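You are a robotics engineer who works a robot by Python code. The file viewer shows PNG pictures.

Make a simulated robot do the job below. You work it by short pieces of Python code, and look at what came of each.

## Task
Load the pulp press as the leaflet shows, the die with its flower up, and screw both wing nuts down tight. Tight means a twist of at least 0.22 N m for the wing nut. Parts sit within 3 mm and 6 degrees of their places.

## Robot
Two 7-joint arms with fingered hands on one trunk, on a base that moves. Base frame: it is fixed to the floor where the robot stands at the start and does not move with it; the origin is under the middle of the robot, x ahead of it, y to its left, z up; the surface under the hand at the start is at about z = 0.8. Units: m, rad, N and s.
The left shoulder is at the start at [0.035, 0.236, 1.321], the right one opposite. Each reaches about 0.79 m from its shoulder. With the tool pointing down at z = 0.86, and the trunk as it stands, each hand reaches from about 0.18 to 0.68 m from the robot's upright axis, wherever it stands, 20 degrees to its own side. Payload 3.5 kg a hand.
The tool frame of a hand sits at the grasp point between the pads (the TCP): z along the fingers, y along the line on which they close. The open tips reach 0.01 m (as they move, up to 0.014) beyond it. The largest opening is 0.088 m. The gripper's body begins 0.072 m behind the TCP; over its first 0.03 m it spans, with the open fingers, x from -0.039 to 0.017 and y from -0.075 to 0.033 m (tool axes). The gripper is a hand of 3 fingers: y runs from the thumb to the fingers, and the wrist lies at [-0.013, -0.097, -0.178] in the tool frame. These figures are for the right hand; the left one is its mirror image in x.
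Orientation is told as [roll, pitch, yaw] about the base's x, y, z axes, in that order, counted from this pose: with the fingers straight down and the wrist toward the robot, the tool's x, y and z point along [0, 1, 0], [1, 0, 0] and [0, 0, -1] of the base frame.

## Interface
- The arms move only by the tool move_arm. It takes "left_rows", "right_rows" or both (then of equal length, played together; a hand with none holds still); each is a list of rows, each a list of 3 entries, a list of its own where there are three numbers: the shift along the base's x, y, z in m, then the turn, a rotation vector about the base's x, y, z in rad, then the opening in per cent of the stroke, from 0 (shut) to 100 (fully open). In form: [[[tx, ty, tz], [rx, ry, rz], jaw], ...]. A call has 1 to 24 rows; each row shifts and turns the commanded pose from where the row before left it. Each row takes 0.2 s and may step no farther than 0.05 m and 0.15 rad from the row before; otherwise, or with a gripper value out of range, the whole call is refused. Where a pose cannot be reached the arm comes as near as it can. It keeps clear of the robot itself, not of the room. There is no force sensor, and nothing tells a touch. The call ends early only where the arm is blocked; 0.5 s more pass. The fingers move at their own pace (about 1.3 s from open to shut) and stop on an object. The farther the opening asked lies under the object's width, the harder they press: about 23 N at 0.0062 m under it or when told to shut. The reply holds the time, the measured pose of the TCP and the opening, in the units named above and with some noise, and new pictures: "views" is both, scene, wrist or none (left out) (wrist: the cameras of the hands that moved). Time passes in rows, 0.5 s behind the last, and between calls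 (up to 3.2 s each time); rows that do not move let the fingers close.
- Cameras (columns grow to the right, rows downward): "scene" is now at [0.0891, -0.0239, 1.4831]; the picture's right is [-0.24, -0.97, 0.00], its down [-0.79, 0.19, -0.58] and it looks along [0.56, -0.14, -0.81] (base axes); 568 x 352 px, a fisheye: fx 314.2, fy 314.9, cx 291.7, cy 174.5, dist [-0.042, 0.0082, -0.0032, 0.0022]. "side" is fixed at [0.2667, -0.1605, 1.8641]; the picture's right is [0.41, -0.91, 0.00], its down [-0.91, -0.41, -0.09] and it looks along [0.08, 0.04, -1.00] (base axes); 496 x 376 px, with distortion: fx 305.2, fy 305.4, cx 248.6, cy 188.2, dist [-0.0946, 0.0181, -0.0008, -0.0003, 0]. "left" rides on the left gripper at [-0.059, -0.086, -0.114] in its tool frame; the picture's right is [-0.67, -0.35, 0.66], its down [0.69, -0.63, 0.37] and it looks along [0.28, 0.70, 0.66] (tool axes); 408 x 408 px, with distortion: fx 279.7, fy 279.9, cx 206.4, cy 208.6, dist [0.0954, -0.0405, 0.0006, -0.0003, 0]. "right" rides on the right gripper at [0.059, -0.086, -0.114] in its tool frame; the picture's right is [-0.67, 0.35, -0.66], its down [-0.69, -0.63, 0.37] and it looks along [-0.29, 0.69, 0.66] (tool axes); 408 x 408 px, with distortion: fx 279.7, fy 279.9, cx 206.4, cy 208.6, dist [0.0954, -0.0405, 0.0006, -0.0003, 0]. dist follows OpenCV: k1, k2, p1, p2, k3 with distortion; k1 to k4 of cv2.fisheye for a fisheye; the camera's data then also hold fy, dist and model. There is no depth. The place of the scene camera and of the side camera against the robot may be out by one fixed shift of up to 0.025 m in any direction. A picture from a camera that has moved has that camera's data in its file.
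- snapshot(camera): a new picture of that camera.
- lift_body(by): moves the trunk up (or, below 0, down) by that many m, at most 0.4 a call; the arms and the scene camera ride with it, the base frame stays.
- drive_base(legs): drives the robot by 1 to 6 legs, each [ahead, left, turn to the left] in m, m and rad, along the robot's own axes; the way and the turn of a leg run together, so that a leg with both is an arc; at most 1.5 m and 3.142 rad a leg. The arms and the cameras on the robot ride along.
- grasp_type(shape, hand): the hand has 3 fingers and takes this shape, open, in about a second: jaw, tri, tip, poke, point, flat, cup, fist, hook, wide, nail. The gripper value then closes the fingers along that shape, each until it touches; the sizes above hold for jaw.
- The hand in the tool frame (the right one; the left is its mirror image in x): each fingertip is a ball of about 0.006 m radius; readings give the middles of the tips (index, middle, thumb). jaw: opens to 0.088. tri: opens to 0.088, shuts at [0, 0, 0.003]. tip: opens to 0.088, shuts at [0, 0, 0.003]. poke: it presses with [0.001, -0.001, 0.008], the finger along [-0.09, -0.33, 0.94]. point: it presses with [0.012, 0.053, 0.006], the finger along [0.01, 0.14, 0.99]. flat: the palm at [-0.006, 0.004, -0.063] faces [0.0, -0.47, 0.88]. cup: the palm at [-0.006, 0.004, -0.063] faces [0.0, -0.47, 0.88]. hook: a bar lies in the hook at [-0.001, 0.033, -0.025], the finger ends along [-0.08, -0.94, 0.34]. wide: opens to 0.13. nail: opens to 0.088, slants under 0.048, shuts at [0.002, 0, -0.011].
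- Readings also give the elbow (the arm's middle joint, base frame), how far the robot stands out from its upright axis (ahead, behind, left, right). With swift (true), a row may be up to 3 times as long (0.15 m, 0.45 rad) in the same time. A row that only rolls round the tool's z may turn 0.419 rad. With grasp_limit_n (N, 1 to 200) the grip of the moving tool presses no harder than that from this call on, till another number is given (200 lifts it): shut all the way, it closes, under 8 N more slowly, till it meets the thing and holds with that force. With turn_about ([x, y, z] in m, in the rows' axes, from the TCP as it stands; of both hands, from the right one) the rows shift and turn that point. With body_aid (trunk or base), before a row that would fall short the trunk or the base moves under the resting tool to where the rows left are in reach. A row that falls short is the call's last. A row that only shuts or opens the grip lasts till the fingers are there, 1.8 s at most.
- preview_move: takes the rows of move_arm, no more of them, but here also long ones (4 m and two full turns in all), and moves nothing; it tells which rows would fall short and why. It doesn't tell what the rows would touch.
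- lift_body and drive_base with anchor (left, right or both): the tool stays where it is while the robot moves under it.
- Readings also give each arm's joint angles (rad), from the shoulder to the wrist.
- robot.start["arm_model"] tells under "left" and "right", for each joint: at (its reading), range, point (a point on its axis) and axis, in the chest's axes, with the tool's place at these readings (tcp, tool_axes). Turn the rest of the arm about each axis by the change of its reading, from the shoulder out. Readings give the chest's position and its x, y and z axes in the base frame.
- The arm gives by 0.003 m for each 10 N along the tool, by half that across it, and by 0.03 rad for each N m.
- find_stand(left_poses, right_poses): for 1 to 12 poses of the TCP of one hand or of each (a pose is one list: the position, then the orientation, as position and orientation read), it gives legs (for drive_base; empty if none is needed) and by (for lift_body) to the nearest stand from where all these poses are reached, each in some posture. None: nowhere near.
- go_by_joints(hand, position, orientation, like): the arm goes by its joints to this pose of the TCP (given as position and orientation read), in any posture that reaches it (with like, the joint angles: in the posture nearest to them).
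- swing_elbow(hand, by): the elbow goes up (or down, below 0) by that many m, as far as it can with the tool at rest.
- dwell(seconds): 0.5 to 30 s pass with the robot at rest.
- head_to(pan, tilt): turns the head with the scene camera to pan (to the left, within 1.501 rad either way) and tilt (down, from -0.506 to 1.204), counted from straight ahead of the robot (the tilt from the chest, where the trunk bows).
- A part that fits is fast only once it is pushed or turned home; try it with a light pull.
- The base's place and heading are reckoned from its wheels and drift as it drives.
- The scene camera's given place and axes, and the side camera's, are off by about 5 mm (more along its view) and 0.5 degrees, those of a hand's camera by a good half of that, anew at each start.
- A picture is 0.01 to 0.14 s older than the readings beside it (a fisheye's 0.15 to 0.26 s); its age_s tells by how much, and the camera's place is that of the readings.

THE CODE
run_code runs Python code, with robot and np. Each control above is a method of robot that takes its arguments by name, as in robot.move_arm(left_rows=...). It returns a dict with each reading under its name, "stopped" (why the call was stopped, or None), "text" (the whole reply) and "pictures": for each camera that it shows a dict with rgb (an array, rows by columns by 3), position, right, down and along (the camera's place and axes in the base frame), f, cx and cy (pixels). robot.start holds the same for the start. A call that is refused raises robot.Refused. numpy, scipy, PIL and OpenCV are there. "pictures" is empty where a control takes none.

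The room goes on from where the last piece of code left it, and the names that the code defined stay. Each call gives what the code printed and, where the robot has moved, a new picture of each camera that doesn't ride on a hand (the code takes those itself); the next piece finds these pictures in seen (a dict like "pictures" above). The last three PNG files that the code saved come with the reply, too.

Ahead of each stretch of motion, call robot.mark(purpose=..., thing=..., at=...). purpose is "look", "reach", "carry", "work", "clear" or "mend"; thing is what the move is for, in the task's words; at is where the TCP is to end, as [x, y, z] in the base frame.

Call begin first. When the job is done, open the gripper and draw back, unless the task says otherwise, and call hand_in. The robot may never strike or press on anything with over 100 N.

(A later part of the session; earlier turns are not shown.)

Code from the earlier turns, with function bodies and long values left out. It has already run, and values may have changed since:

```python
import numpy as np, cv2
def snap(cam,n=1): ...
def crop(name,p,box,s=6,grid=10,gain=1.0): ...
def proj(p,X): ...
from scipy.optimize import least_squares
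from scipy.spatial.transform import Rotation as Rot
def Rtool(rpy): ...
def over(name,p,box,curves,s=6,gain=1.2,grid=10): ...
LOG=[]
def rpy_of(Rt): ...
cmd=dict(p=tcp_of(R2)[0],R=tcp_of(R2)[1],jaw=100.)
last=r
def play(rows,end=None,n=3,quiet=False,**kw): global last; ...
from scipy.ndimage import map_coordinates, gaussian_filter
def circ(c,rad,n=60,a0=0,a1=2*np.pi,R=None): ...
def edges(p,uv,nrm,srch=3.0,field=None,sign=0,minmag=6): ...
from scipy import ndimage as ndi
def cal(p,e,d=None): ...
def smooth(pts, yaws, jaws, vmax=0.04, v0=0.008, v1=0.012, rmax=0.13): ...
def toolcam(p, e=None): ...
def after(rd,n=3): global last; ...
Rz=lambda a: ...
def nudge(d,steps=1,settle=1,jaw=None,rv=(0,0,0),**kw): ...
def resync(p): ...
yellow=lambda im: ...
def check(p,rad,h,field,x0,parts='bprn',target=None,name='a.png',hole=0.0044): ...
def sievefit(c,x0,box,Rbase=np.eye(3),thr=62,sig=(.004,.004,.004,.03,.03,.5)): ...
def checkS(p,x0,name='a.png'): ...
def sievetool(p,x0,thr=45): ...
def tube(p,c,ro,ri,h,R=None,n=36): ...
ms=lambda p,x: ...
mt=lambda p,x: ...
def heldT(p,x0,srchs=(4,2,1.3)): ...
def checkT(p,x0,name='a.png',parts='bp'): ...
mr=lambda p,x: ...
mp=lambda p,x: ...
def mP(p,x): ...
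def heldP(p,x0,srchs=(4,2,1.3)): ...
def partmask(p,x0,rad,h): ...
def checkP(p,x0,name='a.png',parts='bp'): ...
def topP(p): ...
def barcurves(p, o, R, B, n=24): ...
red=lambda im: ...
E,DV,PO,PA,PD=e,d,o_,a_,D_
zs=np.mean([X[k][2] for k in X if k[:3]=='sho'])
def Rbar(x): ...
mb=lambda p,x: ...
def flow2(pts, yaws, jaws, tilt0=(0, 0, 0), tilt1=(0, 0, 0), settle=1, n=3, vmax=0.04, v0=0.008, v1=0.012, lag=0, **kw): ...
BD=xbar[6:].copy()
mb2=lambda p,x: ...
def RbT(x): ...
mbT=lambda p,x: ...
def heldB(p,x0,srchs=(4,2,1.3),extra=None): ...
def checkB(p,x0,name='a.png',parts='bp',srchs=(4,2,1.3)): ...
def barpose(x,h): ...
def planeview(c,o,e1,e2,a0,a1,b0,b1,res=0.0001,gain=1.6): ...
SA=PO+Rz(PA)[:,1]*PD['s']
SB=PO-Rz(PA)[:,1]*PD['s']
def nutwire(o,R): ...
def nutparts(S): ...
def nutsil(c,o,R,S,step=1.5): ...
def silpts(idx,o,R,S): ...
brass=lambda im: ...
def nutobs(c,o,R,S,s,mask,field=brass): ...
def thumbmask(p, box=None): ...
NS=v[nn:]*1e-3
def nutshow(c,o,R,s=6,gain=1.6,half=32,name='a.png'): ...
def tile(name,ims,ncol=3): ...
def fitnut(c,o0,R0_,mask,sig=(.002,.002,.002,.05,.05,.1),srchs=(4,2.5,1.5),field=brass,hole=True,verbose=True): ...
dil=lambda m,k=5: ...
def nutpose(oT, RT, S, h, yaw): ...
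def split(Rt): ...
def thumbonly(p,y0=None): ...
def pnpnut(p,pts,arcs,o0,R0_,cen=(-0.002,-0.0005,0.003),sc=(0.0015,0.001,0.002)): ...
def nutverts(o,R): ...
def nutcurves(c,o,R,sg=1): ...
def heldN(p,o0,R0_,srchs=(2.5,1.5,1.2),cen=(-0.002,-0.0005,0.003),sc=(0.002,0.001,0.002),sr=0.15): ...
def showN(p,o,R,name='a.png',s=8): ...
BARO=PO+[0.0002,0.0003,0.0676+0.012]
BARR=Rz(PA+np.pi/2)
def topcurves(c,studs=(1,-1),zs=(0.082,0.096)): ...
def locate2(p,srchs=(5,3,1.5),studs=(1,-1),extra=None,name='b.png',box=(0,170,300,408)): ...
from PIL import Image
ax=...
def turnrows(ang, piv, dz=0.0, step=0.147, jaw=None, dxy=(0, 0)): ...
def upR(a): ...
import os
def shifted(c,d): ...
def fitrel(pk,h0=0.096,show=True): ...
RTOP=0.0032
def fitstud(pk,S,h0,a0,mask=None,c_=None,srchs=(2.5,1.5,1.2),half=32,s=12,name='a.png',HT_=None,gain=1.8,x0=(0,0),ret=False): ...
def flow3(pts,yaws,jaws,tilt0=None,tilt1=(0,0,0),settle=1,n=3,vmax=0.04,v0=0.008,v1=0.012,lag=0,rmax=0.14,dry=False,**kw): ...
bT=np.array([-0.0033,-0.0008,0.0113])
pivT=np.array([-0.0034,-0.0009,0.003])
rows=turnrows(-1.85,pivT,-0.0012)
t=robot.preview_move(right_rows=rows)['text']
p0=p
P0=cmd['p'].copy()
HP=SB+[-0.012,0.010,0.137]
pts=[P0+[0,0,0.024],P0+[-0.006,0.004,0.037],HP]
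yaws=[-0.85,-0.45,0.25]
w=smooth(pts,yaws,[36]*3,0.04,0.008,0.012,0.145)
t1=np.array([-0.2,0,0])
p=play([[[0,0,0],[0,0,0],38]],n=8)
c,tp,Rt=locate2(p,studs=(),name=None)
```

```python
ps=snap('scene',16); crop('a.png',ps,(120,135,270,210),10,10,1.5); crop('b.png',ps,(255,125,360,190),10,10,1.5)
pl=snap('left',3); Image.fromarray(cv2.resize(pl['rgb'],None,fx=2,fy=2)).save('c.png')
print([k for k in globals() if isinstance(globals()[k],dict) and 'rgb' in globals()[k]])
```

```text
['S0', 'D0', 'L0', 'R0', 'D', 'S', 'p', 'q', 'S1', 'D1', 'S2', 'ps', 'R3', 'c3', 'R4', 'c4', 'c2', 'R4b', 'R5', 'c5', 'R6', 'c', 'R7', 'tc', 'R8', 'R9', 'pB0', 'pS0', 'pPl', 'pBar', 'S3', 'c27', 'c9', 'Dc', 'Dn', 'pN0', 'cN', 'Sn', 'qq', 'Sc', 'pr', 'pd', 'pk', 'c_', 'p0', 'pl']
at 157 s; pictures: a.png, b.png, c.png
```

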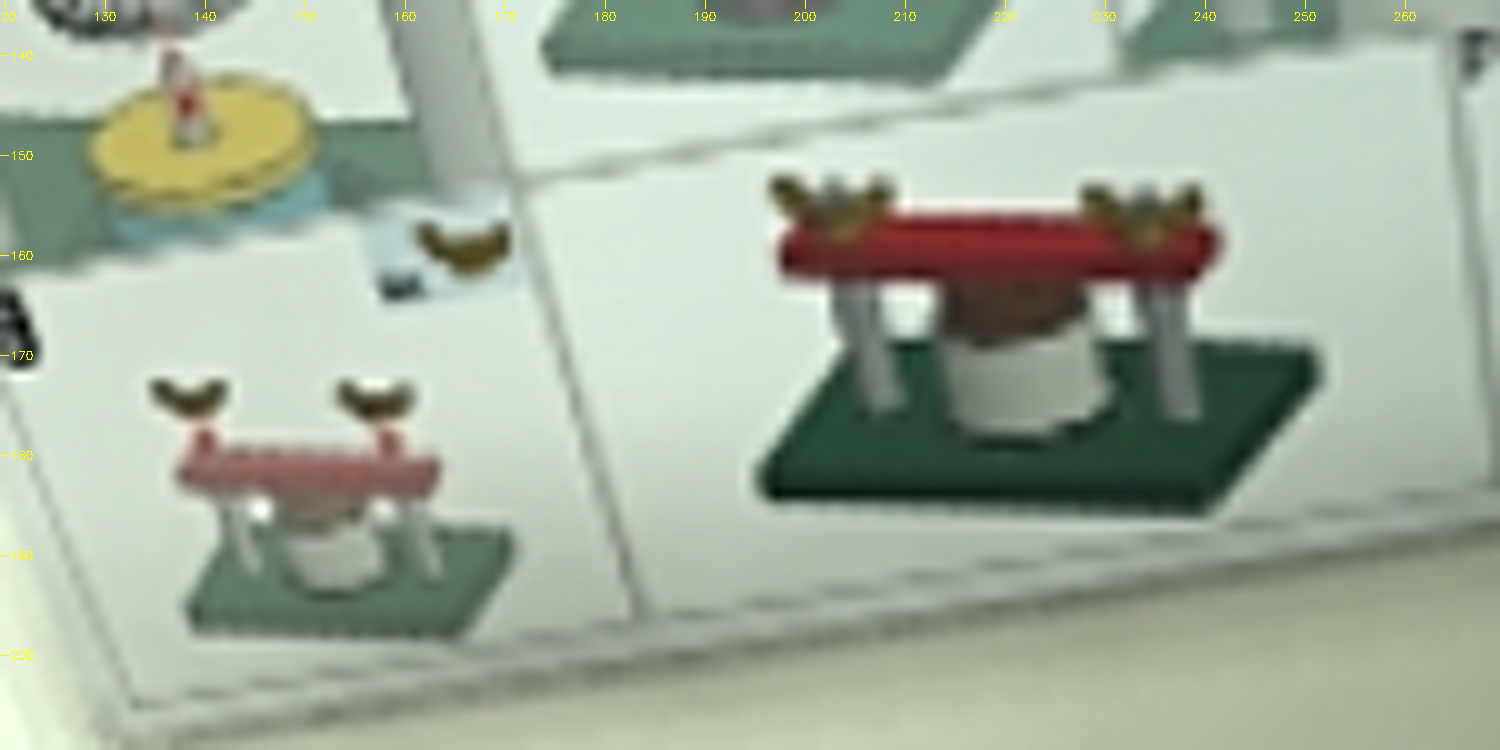

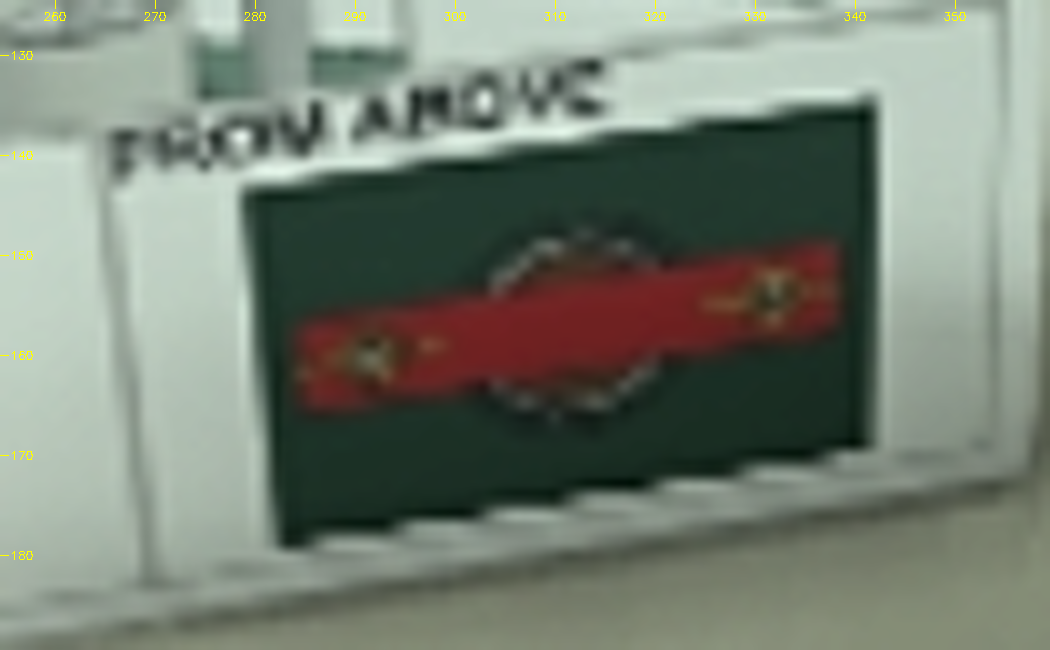

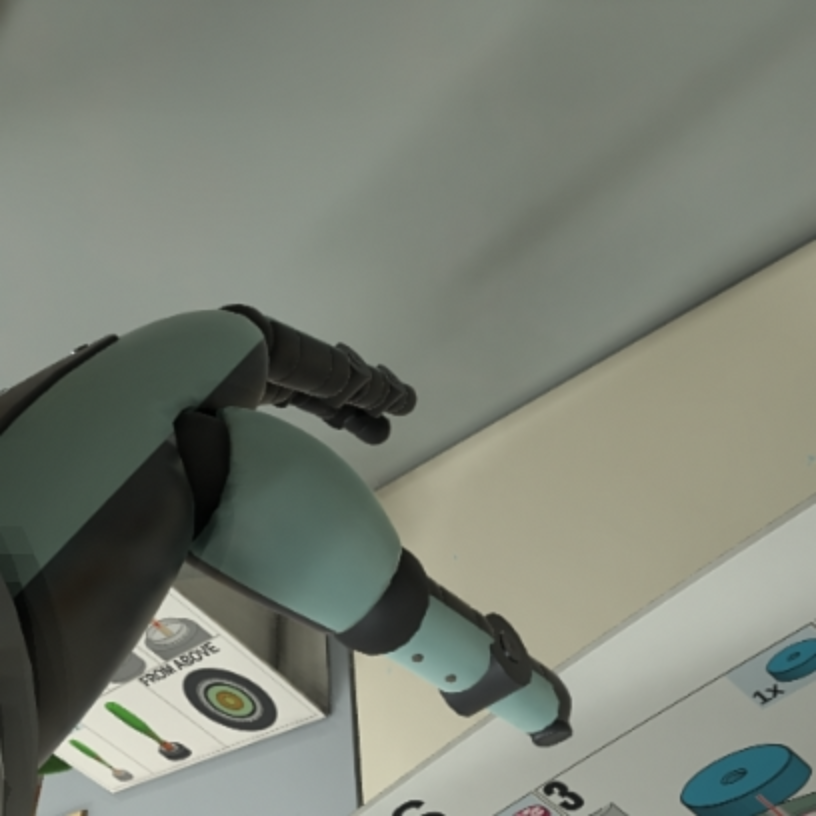

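```python
t1=np.array([-0.2,0.05,0]); print(Rtool([0,0,0.25])@Rot.from_rotvec(t1).as_matrix()@np.array([-0.09,-0.33,0.94]))
P0=cmd['p'].copy(); HP=SB+[-0.012,0.012,0.135]
robot.mark(purpose='reach',thing='wing nut',at=[float(v) for v in HP])
pts=[P0+[0,0,0.022],P0+[-0.005,0.004,0.033],HP]; yaws=[-0.87,-0.5,0.25]
p=flow3(pts,yaws,[38]*3,tilt1=t1,lag=2,rmax=0.14,settle=0,n=8)
c,tp,Rt=locate2(p,studs=(),name=None)
hB,aB=fitstud(p,SB,0.096,0.74,x0=(0,0.3),name='b.png')
p=after(robot.grasp_type(shape='poke',hand='right'),n=8); print(last['text'])
Image.fromarray(cv2.resize(p['rgb'],None,fx=2.5,fy=2.5,interpolation=cv2.INTER_CUBIC)).save('a.png')
ps=snap('scene',6); crop('c.png',ps,(385,0,505,100),9,10,1.6);
```

```text
[-0.1218 -0.074  -0.9901]
#84 t=159.8 tcp [ 0.717  -0.2038  0.9503] rpy [ 0.048  -0.1973  0.2441] cmd-meas mm [-0.6  1.7  1.9] w 0.0341 tips [[0.0058, 0.0228, 0.0034], [-0.0091, 0.0233, 0.0023], [0.0004, -0.0224, 0.0023]]
   q [0.436, 1.206, 0.058, 1.557, 1.347, -1.234, 0.654] elbow [0.3364, -0.3664, 1.0331] chest [0.0058, 0.0405, 1.1311]
locate2 d [-0.7 -0.9  1.1 -1.3  0.1  2. ] n 96 cost 4.3 tcp [ 0.7179 -0.2029  0.9496] rpy [ 0.0493 -0.197   0.2419] minus reading mm [ 0.3  0.4 -0.1]
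shift [-1.01  0.3 ] hub top mm 96.49 bottom 84.56 wing 0.724 n 61 6 med 0.27
#85 t=161.4 tcp [ 0.7179 -0.2032  0.949 ] rpy [ 0.0505 -0.1957  0.2413] w 0.0 stopped None
   q [0.438, 1.206, 0.058, 1.557, 1.346, -1.236, 0.658] elbow [0.3364, -0.3664, 1.0331] chest [0.0057, 0.0406, 1.1311]
clock: 161.4
left_position: [0.5149, 0.2114, 1.115]
left_orientation: [0.002, 0.003, 0.43]
left_grip_width: 0.0876
left_shape: jaw
left_fingertips: [[-0.0057, 0.049, 0.0021], [0.0091, 0.051, 0.003], [-0.0002, -0.0504, 0.0011]]
left_joint angles: [1.794, 0.375, -0.86, 1.375, 1.726, -2.262, 1.983]
left_elbow: [0.2415, 0.3804, 1.1789]
right_position: [0.7181, -0.2027, 0.949]
right_orientation: [0.05, -0.195, 0.241]
right_grip_width: 0.0
right_shape: poke
right_fingertips: [[0.0018, 0.0027, 0.0032], [-0.008, -0.0027, -0.0341], [0.0114, 0.0011, -0.0309]]
right_joint angles: [0.438, 1.206, 0.058, 1.557, 1.346, -1.236, 0.658]
right_elbow: [0.3364, -0.3664, 1.0331]
trunk travel left (down, up): [-0.208, 0.246]
robot x, y, heading: [-0.015, 0.0316, 0.431]
stands out: [0.622, 0.263, 0.298, 0.59]
chest position: [0.0057, 0.0406, 1.1311]
chest axes: [[0.897, 0.4105, -0.1638], [-0.4159, 0.9094, 0.0019], [0.1497, 0.0664, 0.9865]]
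head pan, tilt: [-0.239, 0.934]
at 161 s; pictures: scene, side, b.png, a.png, c.png
```

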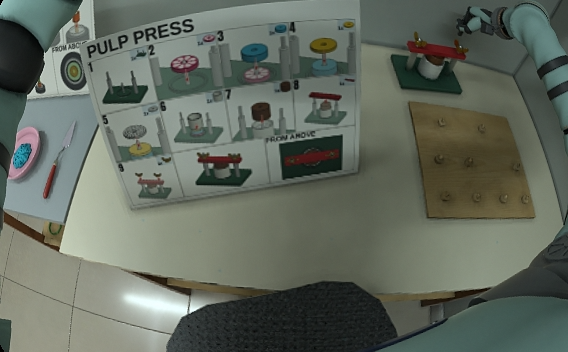

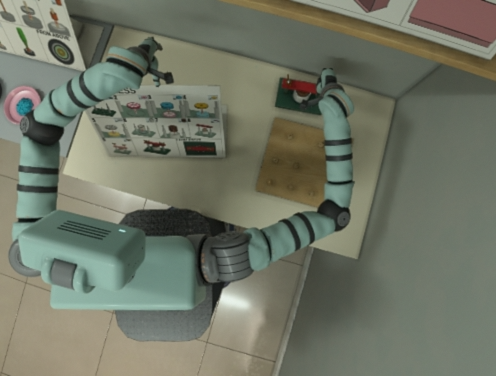

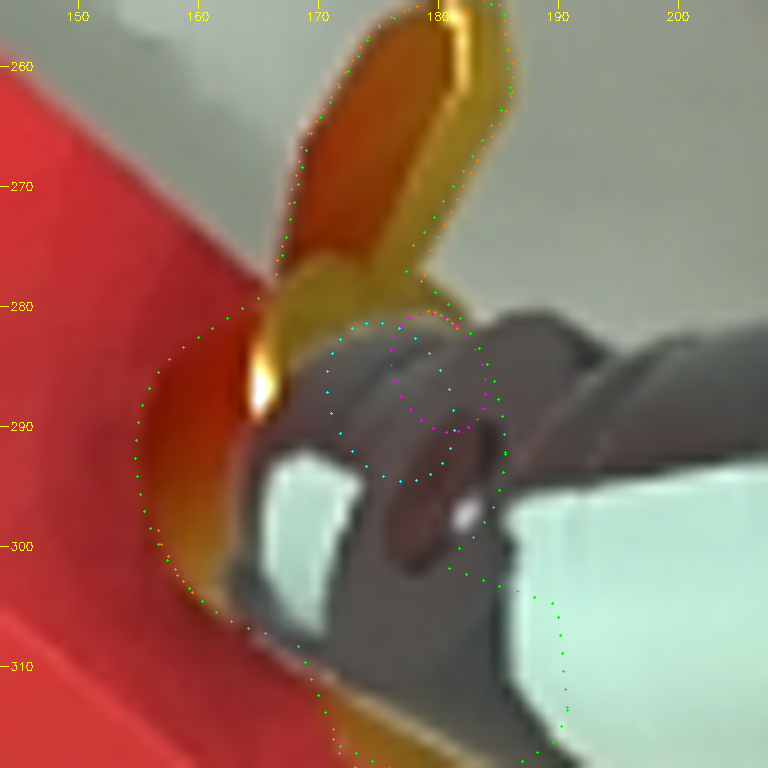

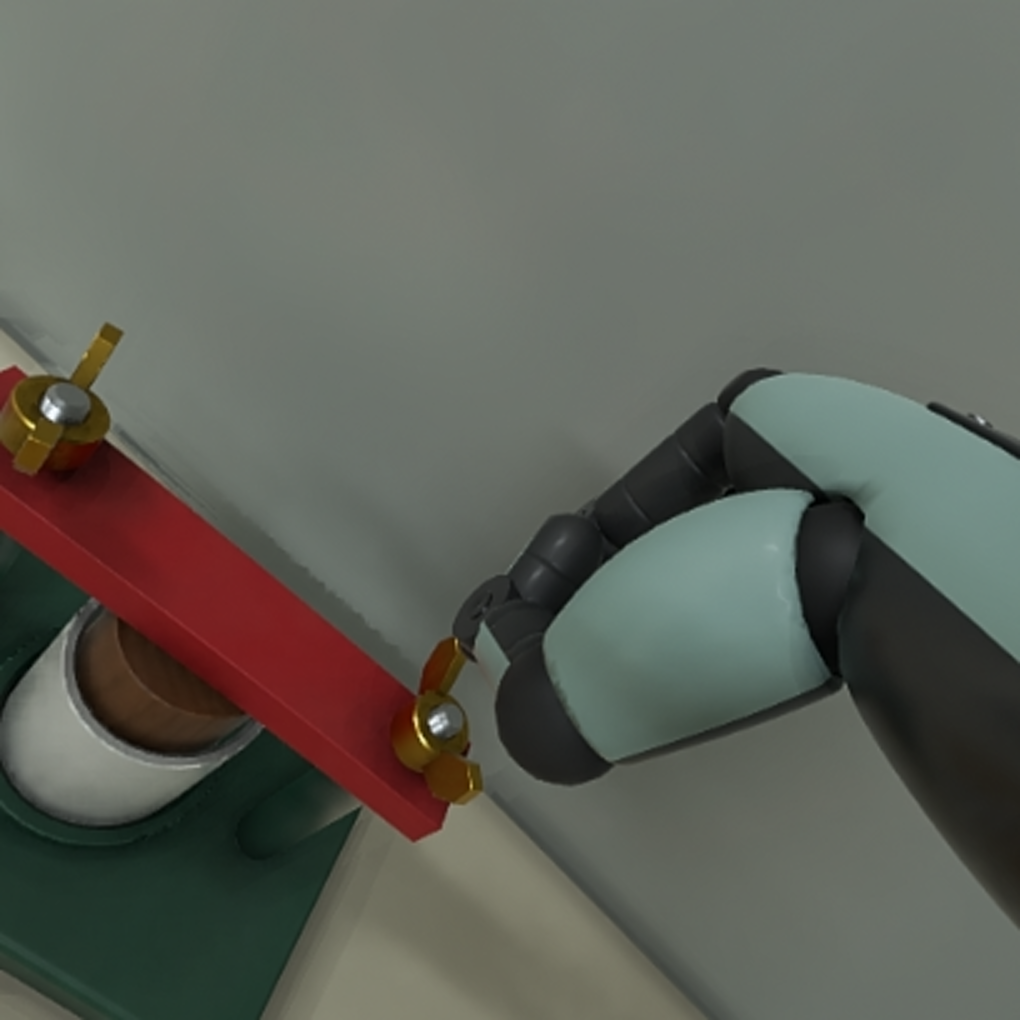

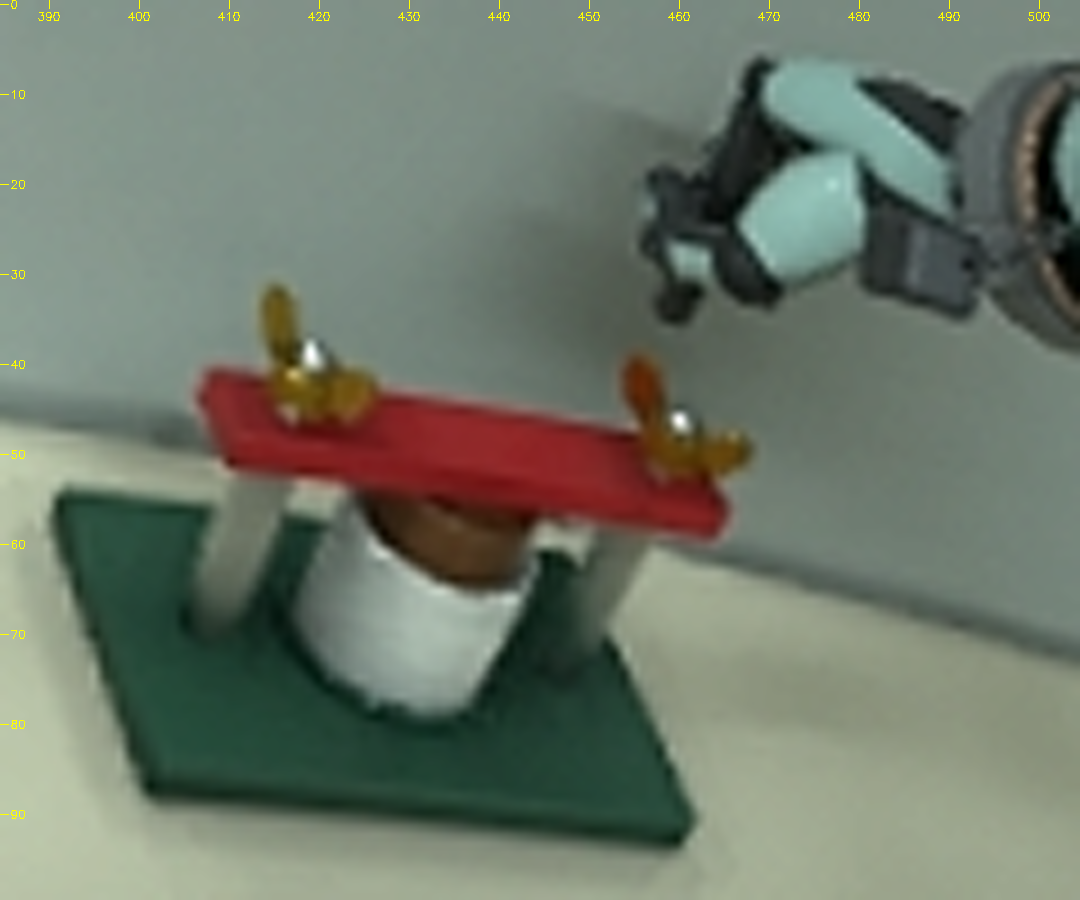

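```python
cmd['jaw']=100.0
def nutmask(c_,S):
    m=np.zeros((408,408),np.uint8); P_=np.r_[circ(S+[0,0,0.108],0.022,24),circ(S+[0,0,0.08],0.012,24),circ(S+[0,0,0.092],0.022,24)]
    if ((P_-c_['position'])@c_['along']).min()>0.02: cv2.fillPoly(m,[cv2.convexHull(np.int32(np.clip(proj(c_,P_),-2000,2000)))],1)
    return m.astype(bool)
def loc3(pk,name=None,box=(0,100,300,408)):
    c0=cal(pk,E); ex=nutmask(c0,SA)|nutmask(c0,SB); m=np.zeros((408,408),np.uint8); cv2.circle(m,(225,285),33,1,-1)
    return locate2(pk,studs=(),extra=ex|m.astype(bool),name=name,box=box)
c,tp,Rt=loc3(p)
nomask=np.zeros((408,408),bool)
hB,aB,i1=fitstud(p,SB,0.0965,0.73,x0=(-0.7,0.3),ret=True,half=40,s=9); hA,aA,i2=fitstud(p,SA,0.096,0.55,x0=(0,0),ret=True,half=40,s=9)
tile('a.png',[i1,i2],2)
ballT=np.array([0.0016,0.002,0.003]); off=tp-cmd['p']; print('off',off)
def fing(S,ang,z,r=0.0185): return np.array([S[0]+r*np.cos(ang),S[1]+r*np.sin(ang),z])-cmd['R']@ballT-off
G=fing(SB,-0.85,0.9155); print(G,cmd['p'])
robot.mark(purpose='reach',thing='wing nut',at=[float(v) for v in G])
y0,tl=split(cmd['R'])
p=flow3([G+[-0.004,0.005,0.024],G+[0,0,0.010],G],[y0]*3,[100]*3,tilt0=tl,tilt1=tl,v0=0.01,v1=0.006,n=10)
c,tp,Rt=loc3(p); bl=tp+Rt@ballT-SB; print('ball r,ang,z',np.hypot(*bl[:2]),np.arctan2(bl[1],bl[0]),bl[2],'off',tp-cmd['p'])
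hB,aB=fitstud(p,SB,hB,aB,x0=(-0.7,0.3),name='b.png',half=45,s=10)
```

```text
locate2 d [-0.  -1.   0.1 -1.5 -0.2  1.6] n 82 cost 2.4 tcp [ 0.718  -0.203   0.9493] rpy [ 0.052  -0.1956  0.2396] minus reading mm [0.1 0.2 0.3]
shift [-0.67  0.92] hub top mm 96.57 bottom 84.64 wing 0.759 n 97 20 med 0.27
shift [-0.21  0.66] hub top mm 97.06 bottom 85.13 wing 0.57 n 97 20 med 0.26
off [ 0.0016 -0.0009 -0.0028]
[ 0.737  -0.2294  0.9208] [ 0.7164 -0.2021  0.9522]
#86 t=162.6 tcp [ 0.7392 -0.2298  0.9179] rpy [ 0.0527 -0.196   0.241 ] cmd-meas mm [-2.2  0.4  2.9] w 0.0 tips [[0.0019, 0.0018, 0.0035], [-0.008, -0.003, -0.039], [0.0048, -0.0023, -0.0344]]
   q [0.456, 1.157, 0.049, 1.395, 1.346, -1.14, 0.473] elbow [0.3399, -0.3631, 1.0195] chest [0.0058, 0.0406, 1.1311]
locate2 d [-0.6 -0.2  0.  -0.1  0.2 -0. ] n 69 cost 1.4 tcp [ 0.739  -0.2292  0.9176] rpy [ 0.0525 -0.1961  0.2409] minus reading mm [ 0.3  0.2 -0.6]
ball r,ang,z 0.018032297410874223 -0.7946706626034413 0.0979840907946311 off [ 0.002   0.0001 -0.0032]
shift [-0.6   1.05] hub top mm 96.7 bottom 84.77 wing 0.757 n 131 20 med 0.31
at 163 s; pictures: scene, side, a.png, b.png
```

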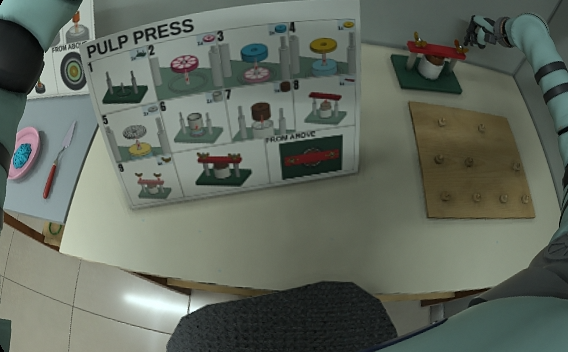

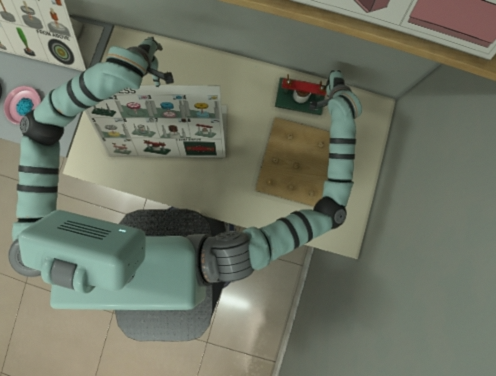

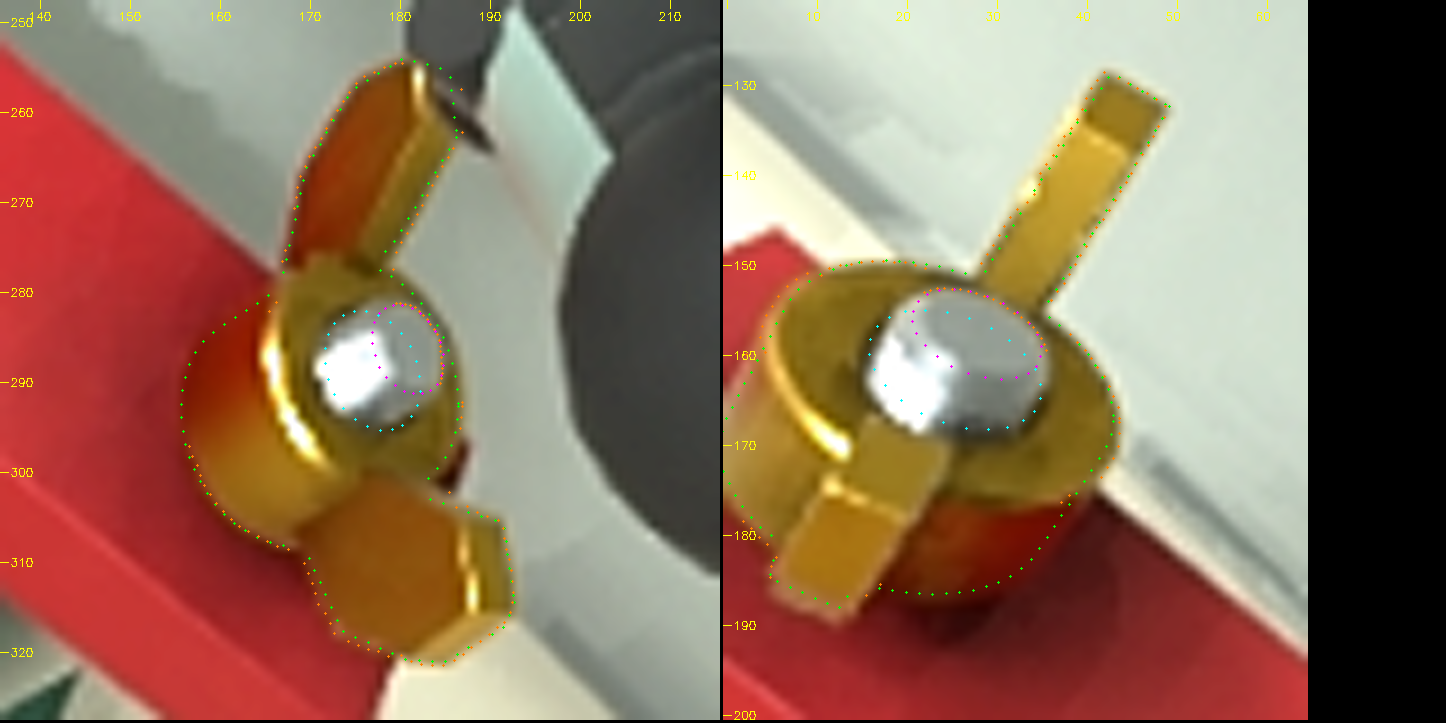

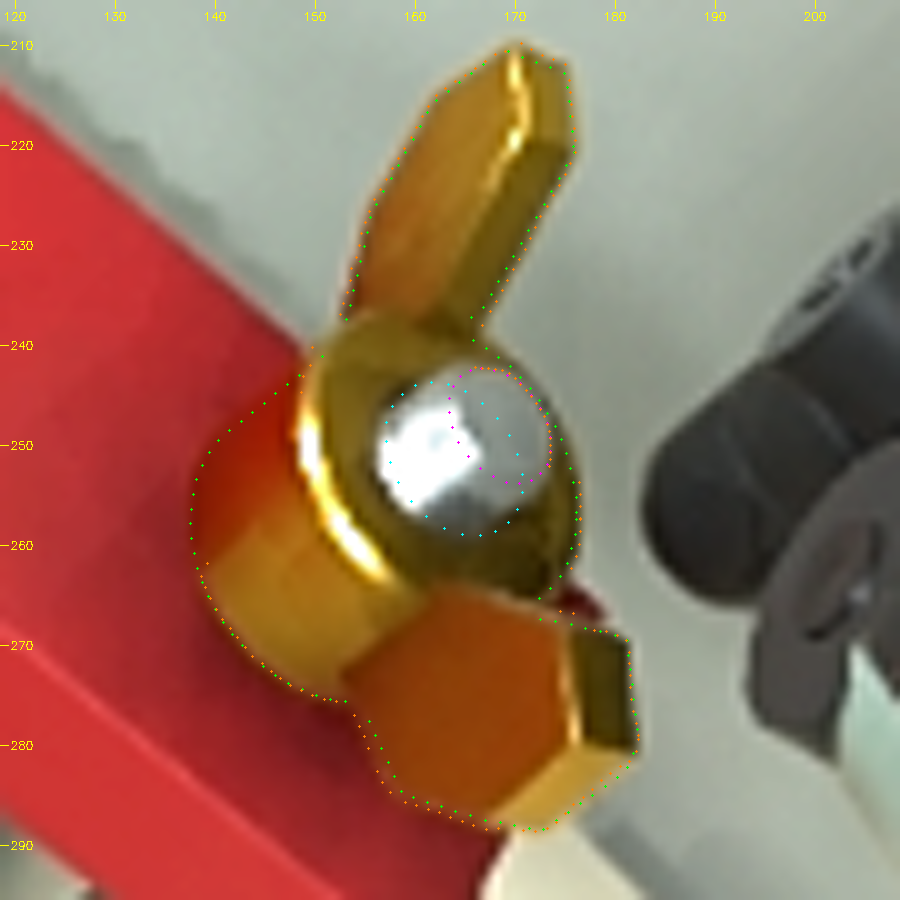

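```python
print('ball px',proj(toolcam(p),ballT))
def crank(S,a0,ang,z0,z1,r=0.0185,step=0.52,ease=True):
    n=int(np.ceil(abs(ang)/step)); 
    wts=np.ones(n+(1 if ease else 0))
    if ease: wts[0]=0.55; wts[-1]=0.45
    f=np.cumsum(wts)/wts.sum(); P_=cmd['p'].copy(); rows=[]
    for u in f:
        Q=fing(S,a0+ang*u,z0+(z1-z0)*u,r); rows.append([[float(v) for v in Q-P_],[0,0,0],100]); P_=Q
    return rows
off=np.array([0.0018,-0.0004,-0.003])
rows=crank(SB,-0.85,-2*np.pi,0.9152,0.9145)
robot.mark(purpose='work',thing='wing nut',at=[float(v) for v in cmd['p']])
p=play(rows,n=10)
c,tp,Rt=loc3(p); bl=tp+Rt@ballT-SB; print('ball r,ang,z',np.hypot(*bl[:2]),np.arctan2(bl[1],bl[0]),bl[2],'off',tp-cmd['p'])
hB1,aB1=fitstud(p,SB,hB-0.001,np.arctan2(bl[1],bl[0])-0.46,x0=(-0.6,1.0),srchs=(5,3,2,1.2),name='b.png',half=45,s=10)
```

```text
ball px [193.0803 255.0334]
#87 t=165.9 tcp [ 0.7374 -0.2304  0.9179] rpy [ 0.0534 -0.2022  0.2418] cmd-meas mm [-0.6  0.5  2.1] w 0.0 tips [[0.0019, 0.004, 0.0039], [-0.008, -0.003, -0.039], [0.0048, -0.0027, -0.0357]]
   q [0.44, 1.168, 0.047, 1.405, 1.349, -1.121, 0.475] elbow [0.3434, -0.3628, 1.02] chest [0.0058, 0.0405, 1.1311]
locate2 d [ 0.1  0.   0.  -0.5  0.6  0.5] n 69 cost 1.4 tcp [ 0.7375 -0.2305  0.9179] rpy [ 0.0534 -0.2024  0.2409] minus reading mm [ 0.2  0.3 -0.8]
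ball r,ang,z 0.018003602819173913 -0.9050594599625622 0.09828281805623473 off [ 0.0007 -0.0007 -0.0021]
shift [-0.98  0.93] hub top mm 95.89 bottom 83.95 wing -1.257 n 136 9 med 0.48
at 166 s; pictures: scene, side, b.png
```

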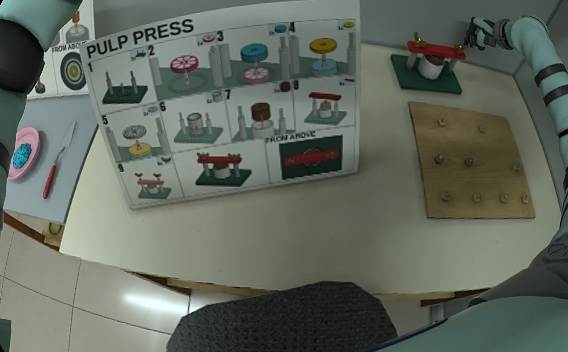

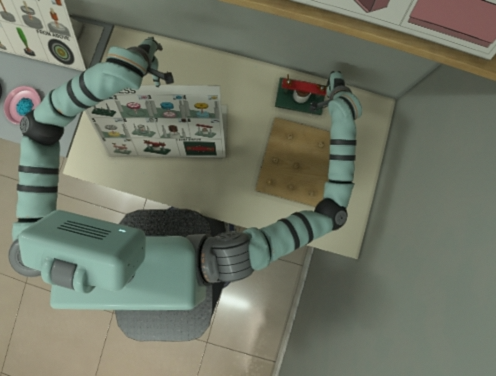

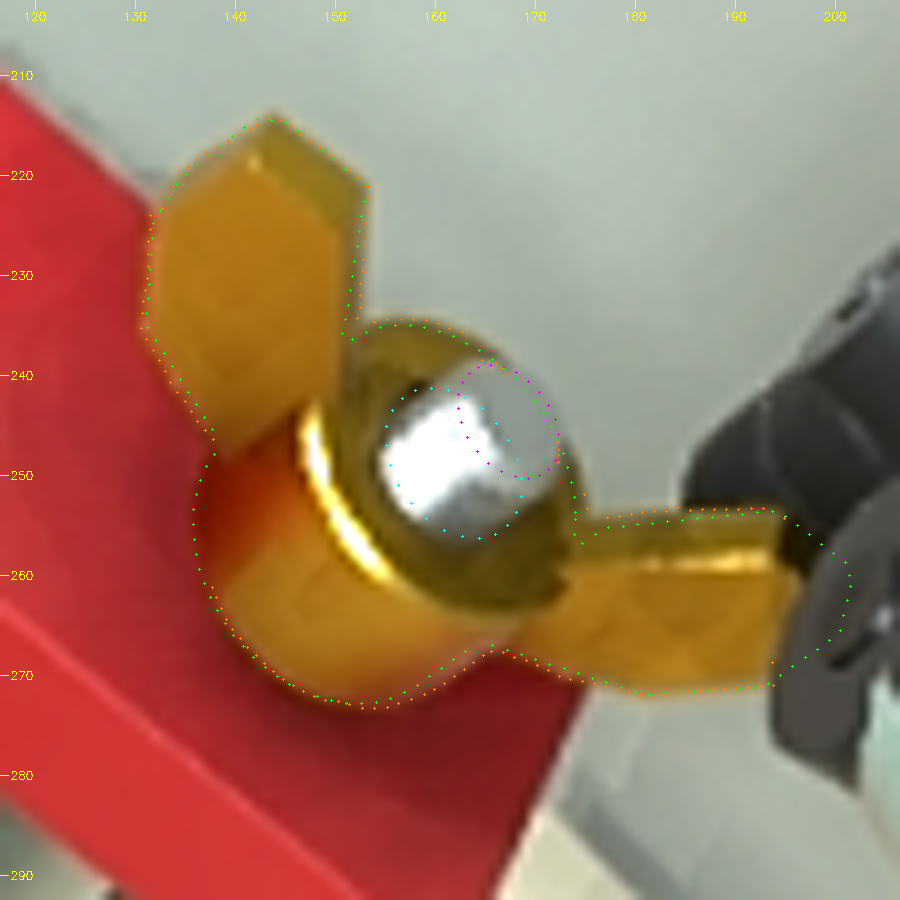

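```python
HT=0.0995
rows=crank(SB,-0.85,-2*np.pi,0.9145,0.9133)
robot.mark(purpose='work',thing='wing nut',at=[float(v) for v in cmd['p']+[0,0,-0.0012]])
p=play(rows,n=10)
c,tp,Rt=loc3(p); bl=tp+Rt@ballT-SB; print('ball r,ang,z',np.hypot(*bl[:2]),np.arctan2(bl[1],bl[0]),bl[2],'off',tp-cmd['p'])
def fitfix(pk,S,h0,a0,sh=(0,0.5),srchs=(4,2.5,1.5,1.2),name='b.png',half=45,s=10):
    # nut on the known stud axis; only its height, wing angle and a sideways shift are free
    c_=pk['loc'][0]; im=pk['rgb'].astype(float); br=brass(ndi.gaussian_filter(im,(0.6,0.6,0))); x=np.zeros(3)
    v=S-c_['position']; side=np.cross([0,0,1.],v); side/=np.linalg.norm(side)
    pose=lambda x:(S+side*x[2]*1e-3+[0,0,h0+x[0]*1e-3],Rz(a0+x[1]*0.05))
    for sr in srchs:
        o,R=pose(x); idx,nr=nutsil(c_,o,R,NS,1.2); uv=proj(c_,silpts(idx,o,R,NS)); at=lambda F,u:map_coordinates(F,[u[:,1],u[:,0]],order=1,mode='nearest')
        m=max(2.5,sr); gi,go_=at(im[...,1],uv-nr*m),at(im[...,1],uv+nr*m)
        k=(at(br,uv-nr*m)>28)&(gi>25)&((at(br,uv+nr*(m+0.5))<25)|(go_<22)); dark=go_<gi-12; e=np.full(uv.shape,np.nan)
        if (k&dark).any(): e[k&dark]=edges(c_,uv[k&dark],nr[k&dark],sr,lambda m:m[...,1],sign=-1,minmag=5)
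        lb=k&~dark&(at(im[...,2],uv+nr*m)>at(im[...,2],uv-nr*m)+35)
        if lb.any(): e[lb]=edges(c_,uv[lb],nr[lb],sr,lambda m:m[...,2],sign=1,minmag=5)
        k=~np.isnan(e[:,0]); idx,nr,e=idx[k],nr[k],e[k]
        o_=least_squares(lambda x:np.r_[((proj(c_,silpts(idx,*pose(x),NS))-e)*nr).sum(1)/0.5,x[2]/1.0],x,loss='cauchy'); x=o_.x
    o,R=pose(x); h=h0+x[0]*1e-3; an=a0+x[1]*0.05
    print('hub top',round(h*1e3,2),'bottom',round((h-NS[1])*1e3,2),'wing',round(an,3),'side',round(x[2],2),'n',len(e),'med',round(float(np.median(abs(o_.fun)))*0.5,2))
    if name:
        u=proj(c_,o); i2,_=nutsil(c_,o,R,NS); over(name,c_,(u[0]-half,u[1]-half,u[0]+half,u[1]+half),[silpts(i2,o,R,NS),circ(S+side*x[2]*1e-3+[0,0,HT],RTOP,24),circ(S+side*x[2]*1e-3+[0,0,0.0796],NS[0],40)],s,1.6)
    return h,an
for k,h_,a_ in((85,0.0957,0.757),(86,0.0957,0.757),(87,0.0945,-1.257)): fitfix(LOG[k],SB,h_,a_,name=None)
hB2,aB2=fitfix(p,SB,0.0932,-1.27)
```

```text
#88 t=169.1 tcp [ 0.7376 -0.2312  0.9181] rpy [ 0.0532 -0.2026  0.2412] cmd-meas mm [-0.8  1.3  0.7] w 0.0 tips [[0.002, 0.0001, 0.0039], [-0.008, -0.003, -0.039], [0.0048, -0.0027, -0.0357]]
   q [0.435, 1.175, 0.038, 1.407, 1.353, -1.107, 0.475] elbow [0.3434, -0.3647, 1.0215] chest [0.0062, 0.0407, 1.1311]
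locate2 d [-1.6  0.9  0.4 -0.5 -0.1 -0.2] n 72 cost 2.1 tcp [ 0.7369 -0.2309  0.9163] rpy [ 0.053  -0.2022  0.241 ] minus reading mm [-0.   0.4 -1.1]
ball r,ang,z 0.017951736434582376 -0.9443984830575128 0.09668057414962816 off [ 0.0001 -0.001  -0.0025]
hub top 95.03 bottom 83.1 wing 0.764 side -0.55 n 98 med 0.32
hub top 95.14 bottom 83.21 wing 0.761 side -0.56 n 122 med 0.42
hub top 93.96 bottom 82.03 wing -1.264 side 0.01 n 129 med 0.45
hub top 93.29 bottom 81.36 wing -1.485 side -0.01 n 129 med 0.32
at 169 s; pictures: scene, side, b.png
```

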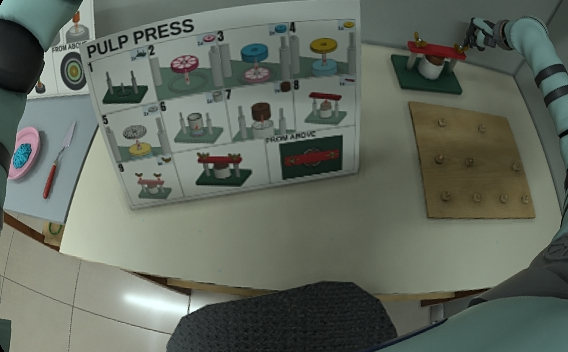

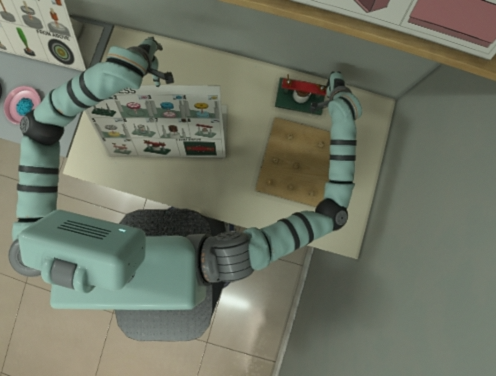

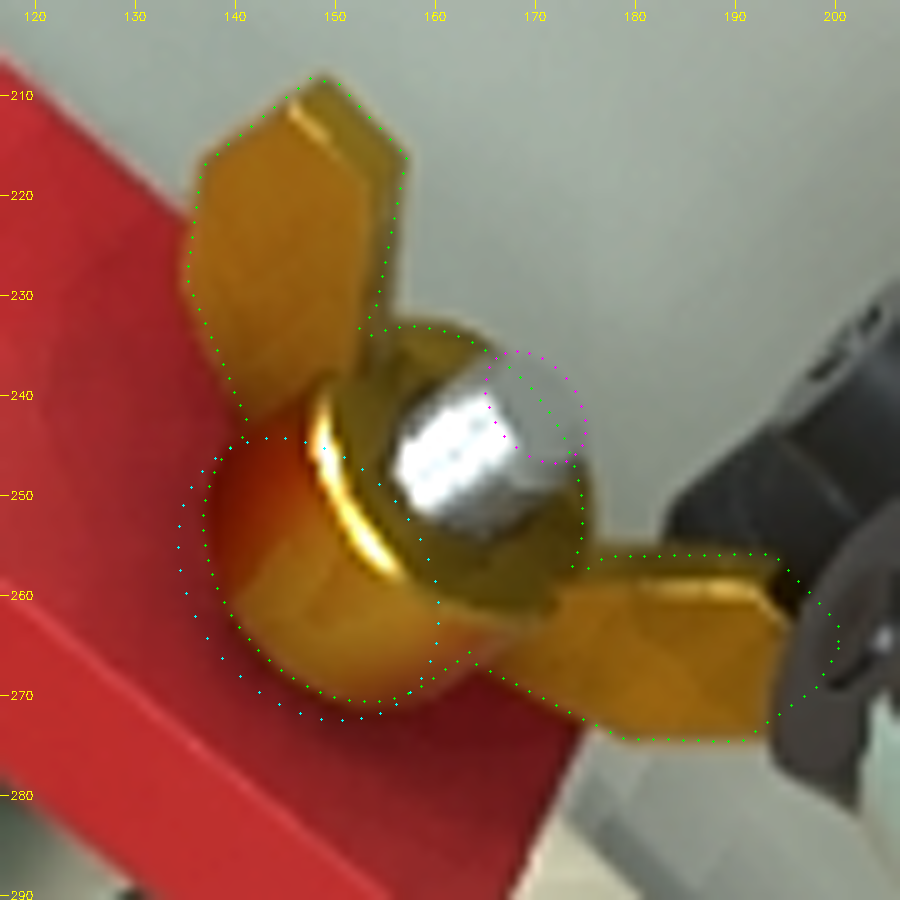

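```python
import matplotlib; matplotlib.use('Agg')
import matplotlib.pyplot as plt
def prof(pk,S,r,da,zs,ch=None):
    c_=pk['loc'][0]; v=c_['position']-S; a=np.arctan2(v[1],v[0])+da
    P_=S+np.c_[np.full(len(zs),r*np.cos(a)),np.full(len(zs),r*np.sin(a)),zs]; u=proj(c_,P_); im=pk['rgb'].astype(float); F=im.mean(2) if ch is None else im[...,ch]
    return map_coordinates(F,[u[:,1],u[:,0]],order=3)
fig,ax=plt.subplots(2,1,figsize=(14,10)); zs=np.arange(0.074,0.106,0.0001)
for k in (86,87,88):
    ax[0].plot(zs*1e3,np.mean([prof(LOG[k],SB,0.0039,d,zs) for d in(-0.3,-0.15,0,0.15)],0),label=str(k))
    ax[1].plot(zs*1e3,np.mean([prof(LOG[k],SB,0.0085,d,zs,1) for d in(-0.1,0,0.1,0.2,0.3)],0),label=str(k))
for a in ax: a.legend(); a.grid(); a.set_xticks(np.arange(74,107))
plt.tight_layout(); plt.savefig('a.png',dpi=90)
fitfix(LOG[83],SB,0.0957,0.755,name=None); fitfix(LOG[72],SA,0.0955,0.55,name=None); fitfix(LOG[85],SA,0.0955,0.57,name=None)
for k in (76,77,78,79,80): fitfix(LOG[k],SA,0.0955,0.57,name=None)
print(BARO-PO,BD,BARR)
```

```text
Traceback (most recent call last):
  File "code136", line 1, in <module>
    import matplotlib; matplotlib.use('Agg')
    ^^^^^^^^^^^^^^^^^
ModuleNotFoundError: No module named 'matplotlib'
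at 169 s; pictures: none, as the robot has not moved
```

```python
def prof(pk,S,r,da,zs,ch=None):
    c_=pk['loc'][0]; v=c_['position']-S; a=np.arctan2(v[1],v[0])+da
    P_=S+np.c_[np.full(len(zs),r*np.cos(a)),np.full(len(zs),r*np.sin(a)),zs]; u=proj(c_,P_); im=pk['rgb'].astype(float); F=im.mean(2) if ch is None else im[...,ch]
    return map_coordinates(F,[u[:,1],u[:,0]],order=3)
zs=np.arange(0.074,0.106,0.0001)
def plotp(ys,H=400,Wd=1280):
    im=np.full((H,Wd,3),255,np.uint8); cols=[(255,0,0),(0,150,0),(0,0,255),(200,0,200),(0,0,0),(0,180,180)]
    for z in range(74,107): X=int((z-74)*40); cv2.line(im,(X,0),(X,H),(220,220,220),1); cv2.putText(im,str(z),(X-8,H-4),cv2.FONT_HERSHEY_SIMPLEX,0.4,(0,0,0),1)
    for y,cl in zip(ys,cols): cv2.polylines(im,[np.int32(np.c_[(zs*1e3-74)*40,H-20-y*(H-30)/270])],False,cl,1,cv2.LINE_AA)
    return im
def profs(ks,S):
    A_=[np.mean([prof(LOG[k],S,0.0039,d,zs) for d in(-0.3,-0.15,0,0.15)],0) for k in ks]; B_=[np.mean([prof(LOG[k],S,0.0085,d,zs,1) for d in(-0.1,0,0.1,0.2,0.3)],0) for k in ks]
    Image.fromarray(np.vstack([plotp(A_),plotp(B_)])).save('a.png')
profs((86,87,88),SB)
fitfix(LOG[83],SB,0.0957,0.755,name=None); fitfix(LOG[72],SA,0.0955,0.55,name=None); fitfix(LOG[85],SA,0.0955,0.57,name=None)
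for k in (76,77,78,79,80): fitfix(LOG[k],SA,0.0955,0.57,name=None)
print(BARO-PO,BD,BARR)
```

```text
hub top 95.74 bottom 83.81 wing 0.75 side -0.22 n 69 med 0.32
hub top 95.44 bottom 83.51 wing 0.536 side -0.3 n 79 med 0.37
hub top 96.12 bottom 84.19 wing 0.568 side -0.08 n 93 med 0.3
hub top 95.6 bottom 83.67 wing 0.573 side 0.19 n 82 med 0.42
hub top 95.57 bottom 83.64 wing 0.572 side 0.15 n 78 med 0.37
hub top 95.7 bottom 83.77 wing 0.572 side 0.16 n 81 med 0.29
hub top 95.13 bottom 83.2 wing 0.575 side 0.18 n 84 med 0.34
hub top 95.63 bottom 83.7 wing 0.579 side 0.07 n 85 med 0.37
[0.0002 0.0003 0.0796] [0.0745 0.0139 0.0112 0.056  0.0046] [[-0.2212 -0.9752  0.    ]
 [ 0.9752 -0.2212  0.    ]
 [ 0.      0.      1.    ]]
at 169 s; pictures: a.png
```

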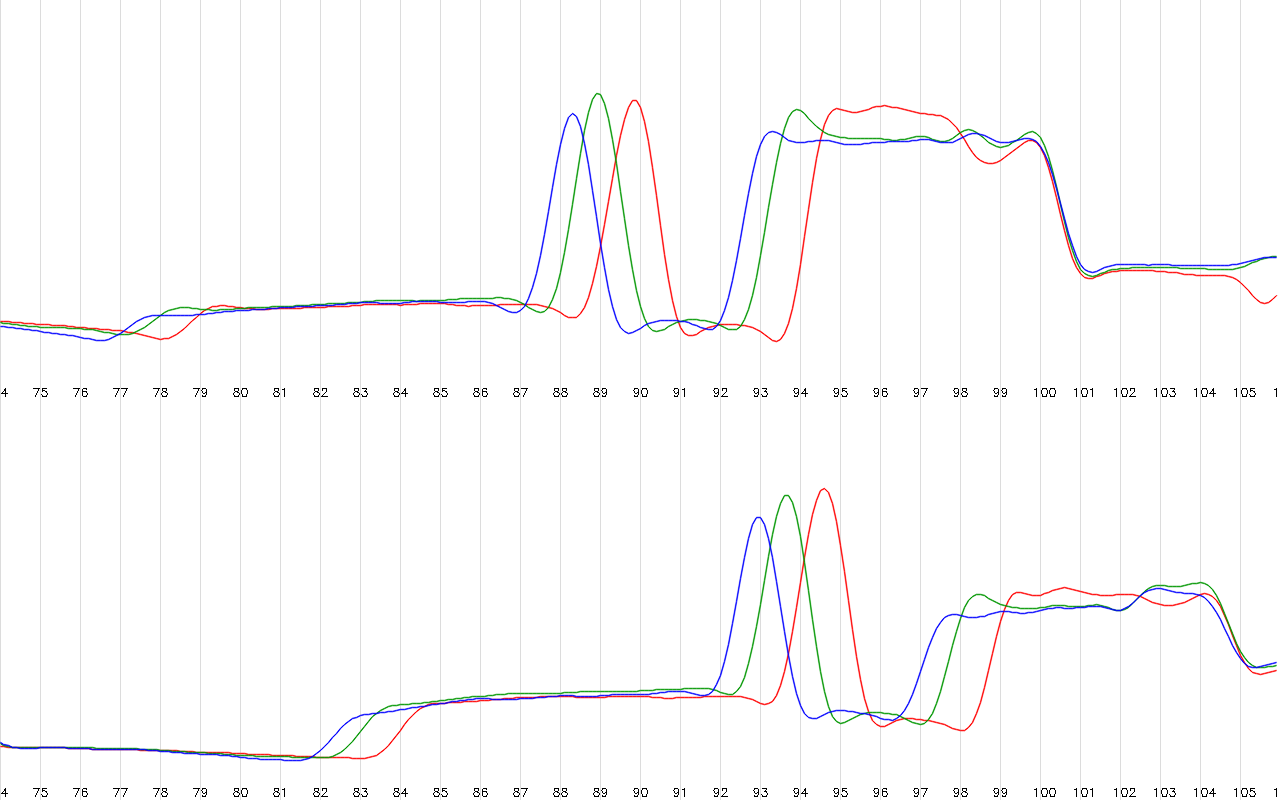

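```python
off=np.array([0.0010,-0.0006,-0.0027])
rows=crank(SB,-0.85,-2*np.pi,0.9135,0.9125,r=0.0168,step=0.45)
robot.mark(purpose='work',thing='wing nut',at=[float(v) for v in cmd['p']+[0,0,-0.001]])
p=play(rows,n=10)
c,tp,Rt=loc3(p); bl=tp+Rt@ballT-SB; print('ball r,ang,z',np.hypot(*bl[:2]),np.arctan2(bl[1],bl[0]),bl[2],'off',tp-cmd['p'])
hB3,aB3=fitfix(p,SB,0.0922,-1.35); profs((86,87,88,89),SB)
```

```text
#89 t=172.6 tcp [ 0.7371 -0.2288  0.9149] rpy [ 0.0526 -0.2018  0.2402] cmd-meas mm [-0.7  0.4  2.7] w 0.0 tips [[0.0003, 0.0066, 0.0043], [-0.008, -0.003, -0.039], [0.0048, -0.0027, -0.0357]]
   q [0.436, 1.176, 0.024, 1.41, 1.346, -1.098, 0.485] elbow [0.3434, -0.3647, 1.0215] chest [0.0062, 0.041, 1.1311]
locate2 d [-1.3 -0.6 -0.1 -0.1 -0.1 -0.2] n 72 cost 2.0 tcp [ 0.7368 -0.2275  0.9144] rpy [ 0.0525 -0.2016  0.2404] minus reading mm [ 0.5  0.9 -0.2]
ball r,ang,z 0.01518779923204839 -0.8174452294533546 0.0947896724888484 off [ 0.0003  0.0009 -0.0033]
hub top 92.3 bottom 80.37 wing -1.086 side -0.29 n 114 med 0.53
at 173 s; pictures: scene, side, b.png, a.png
```

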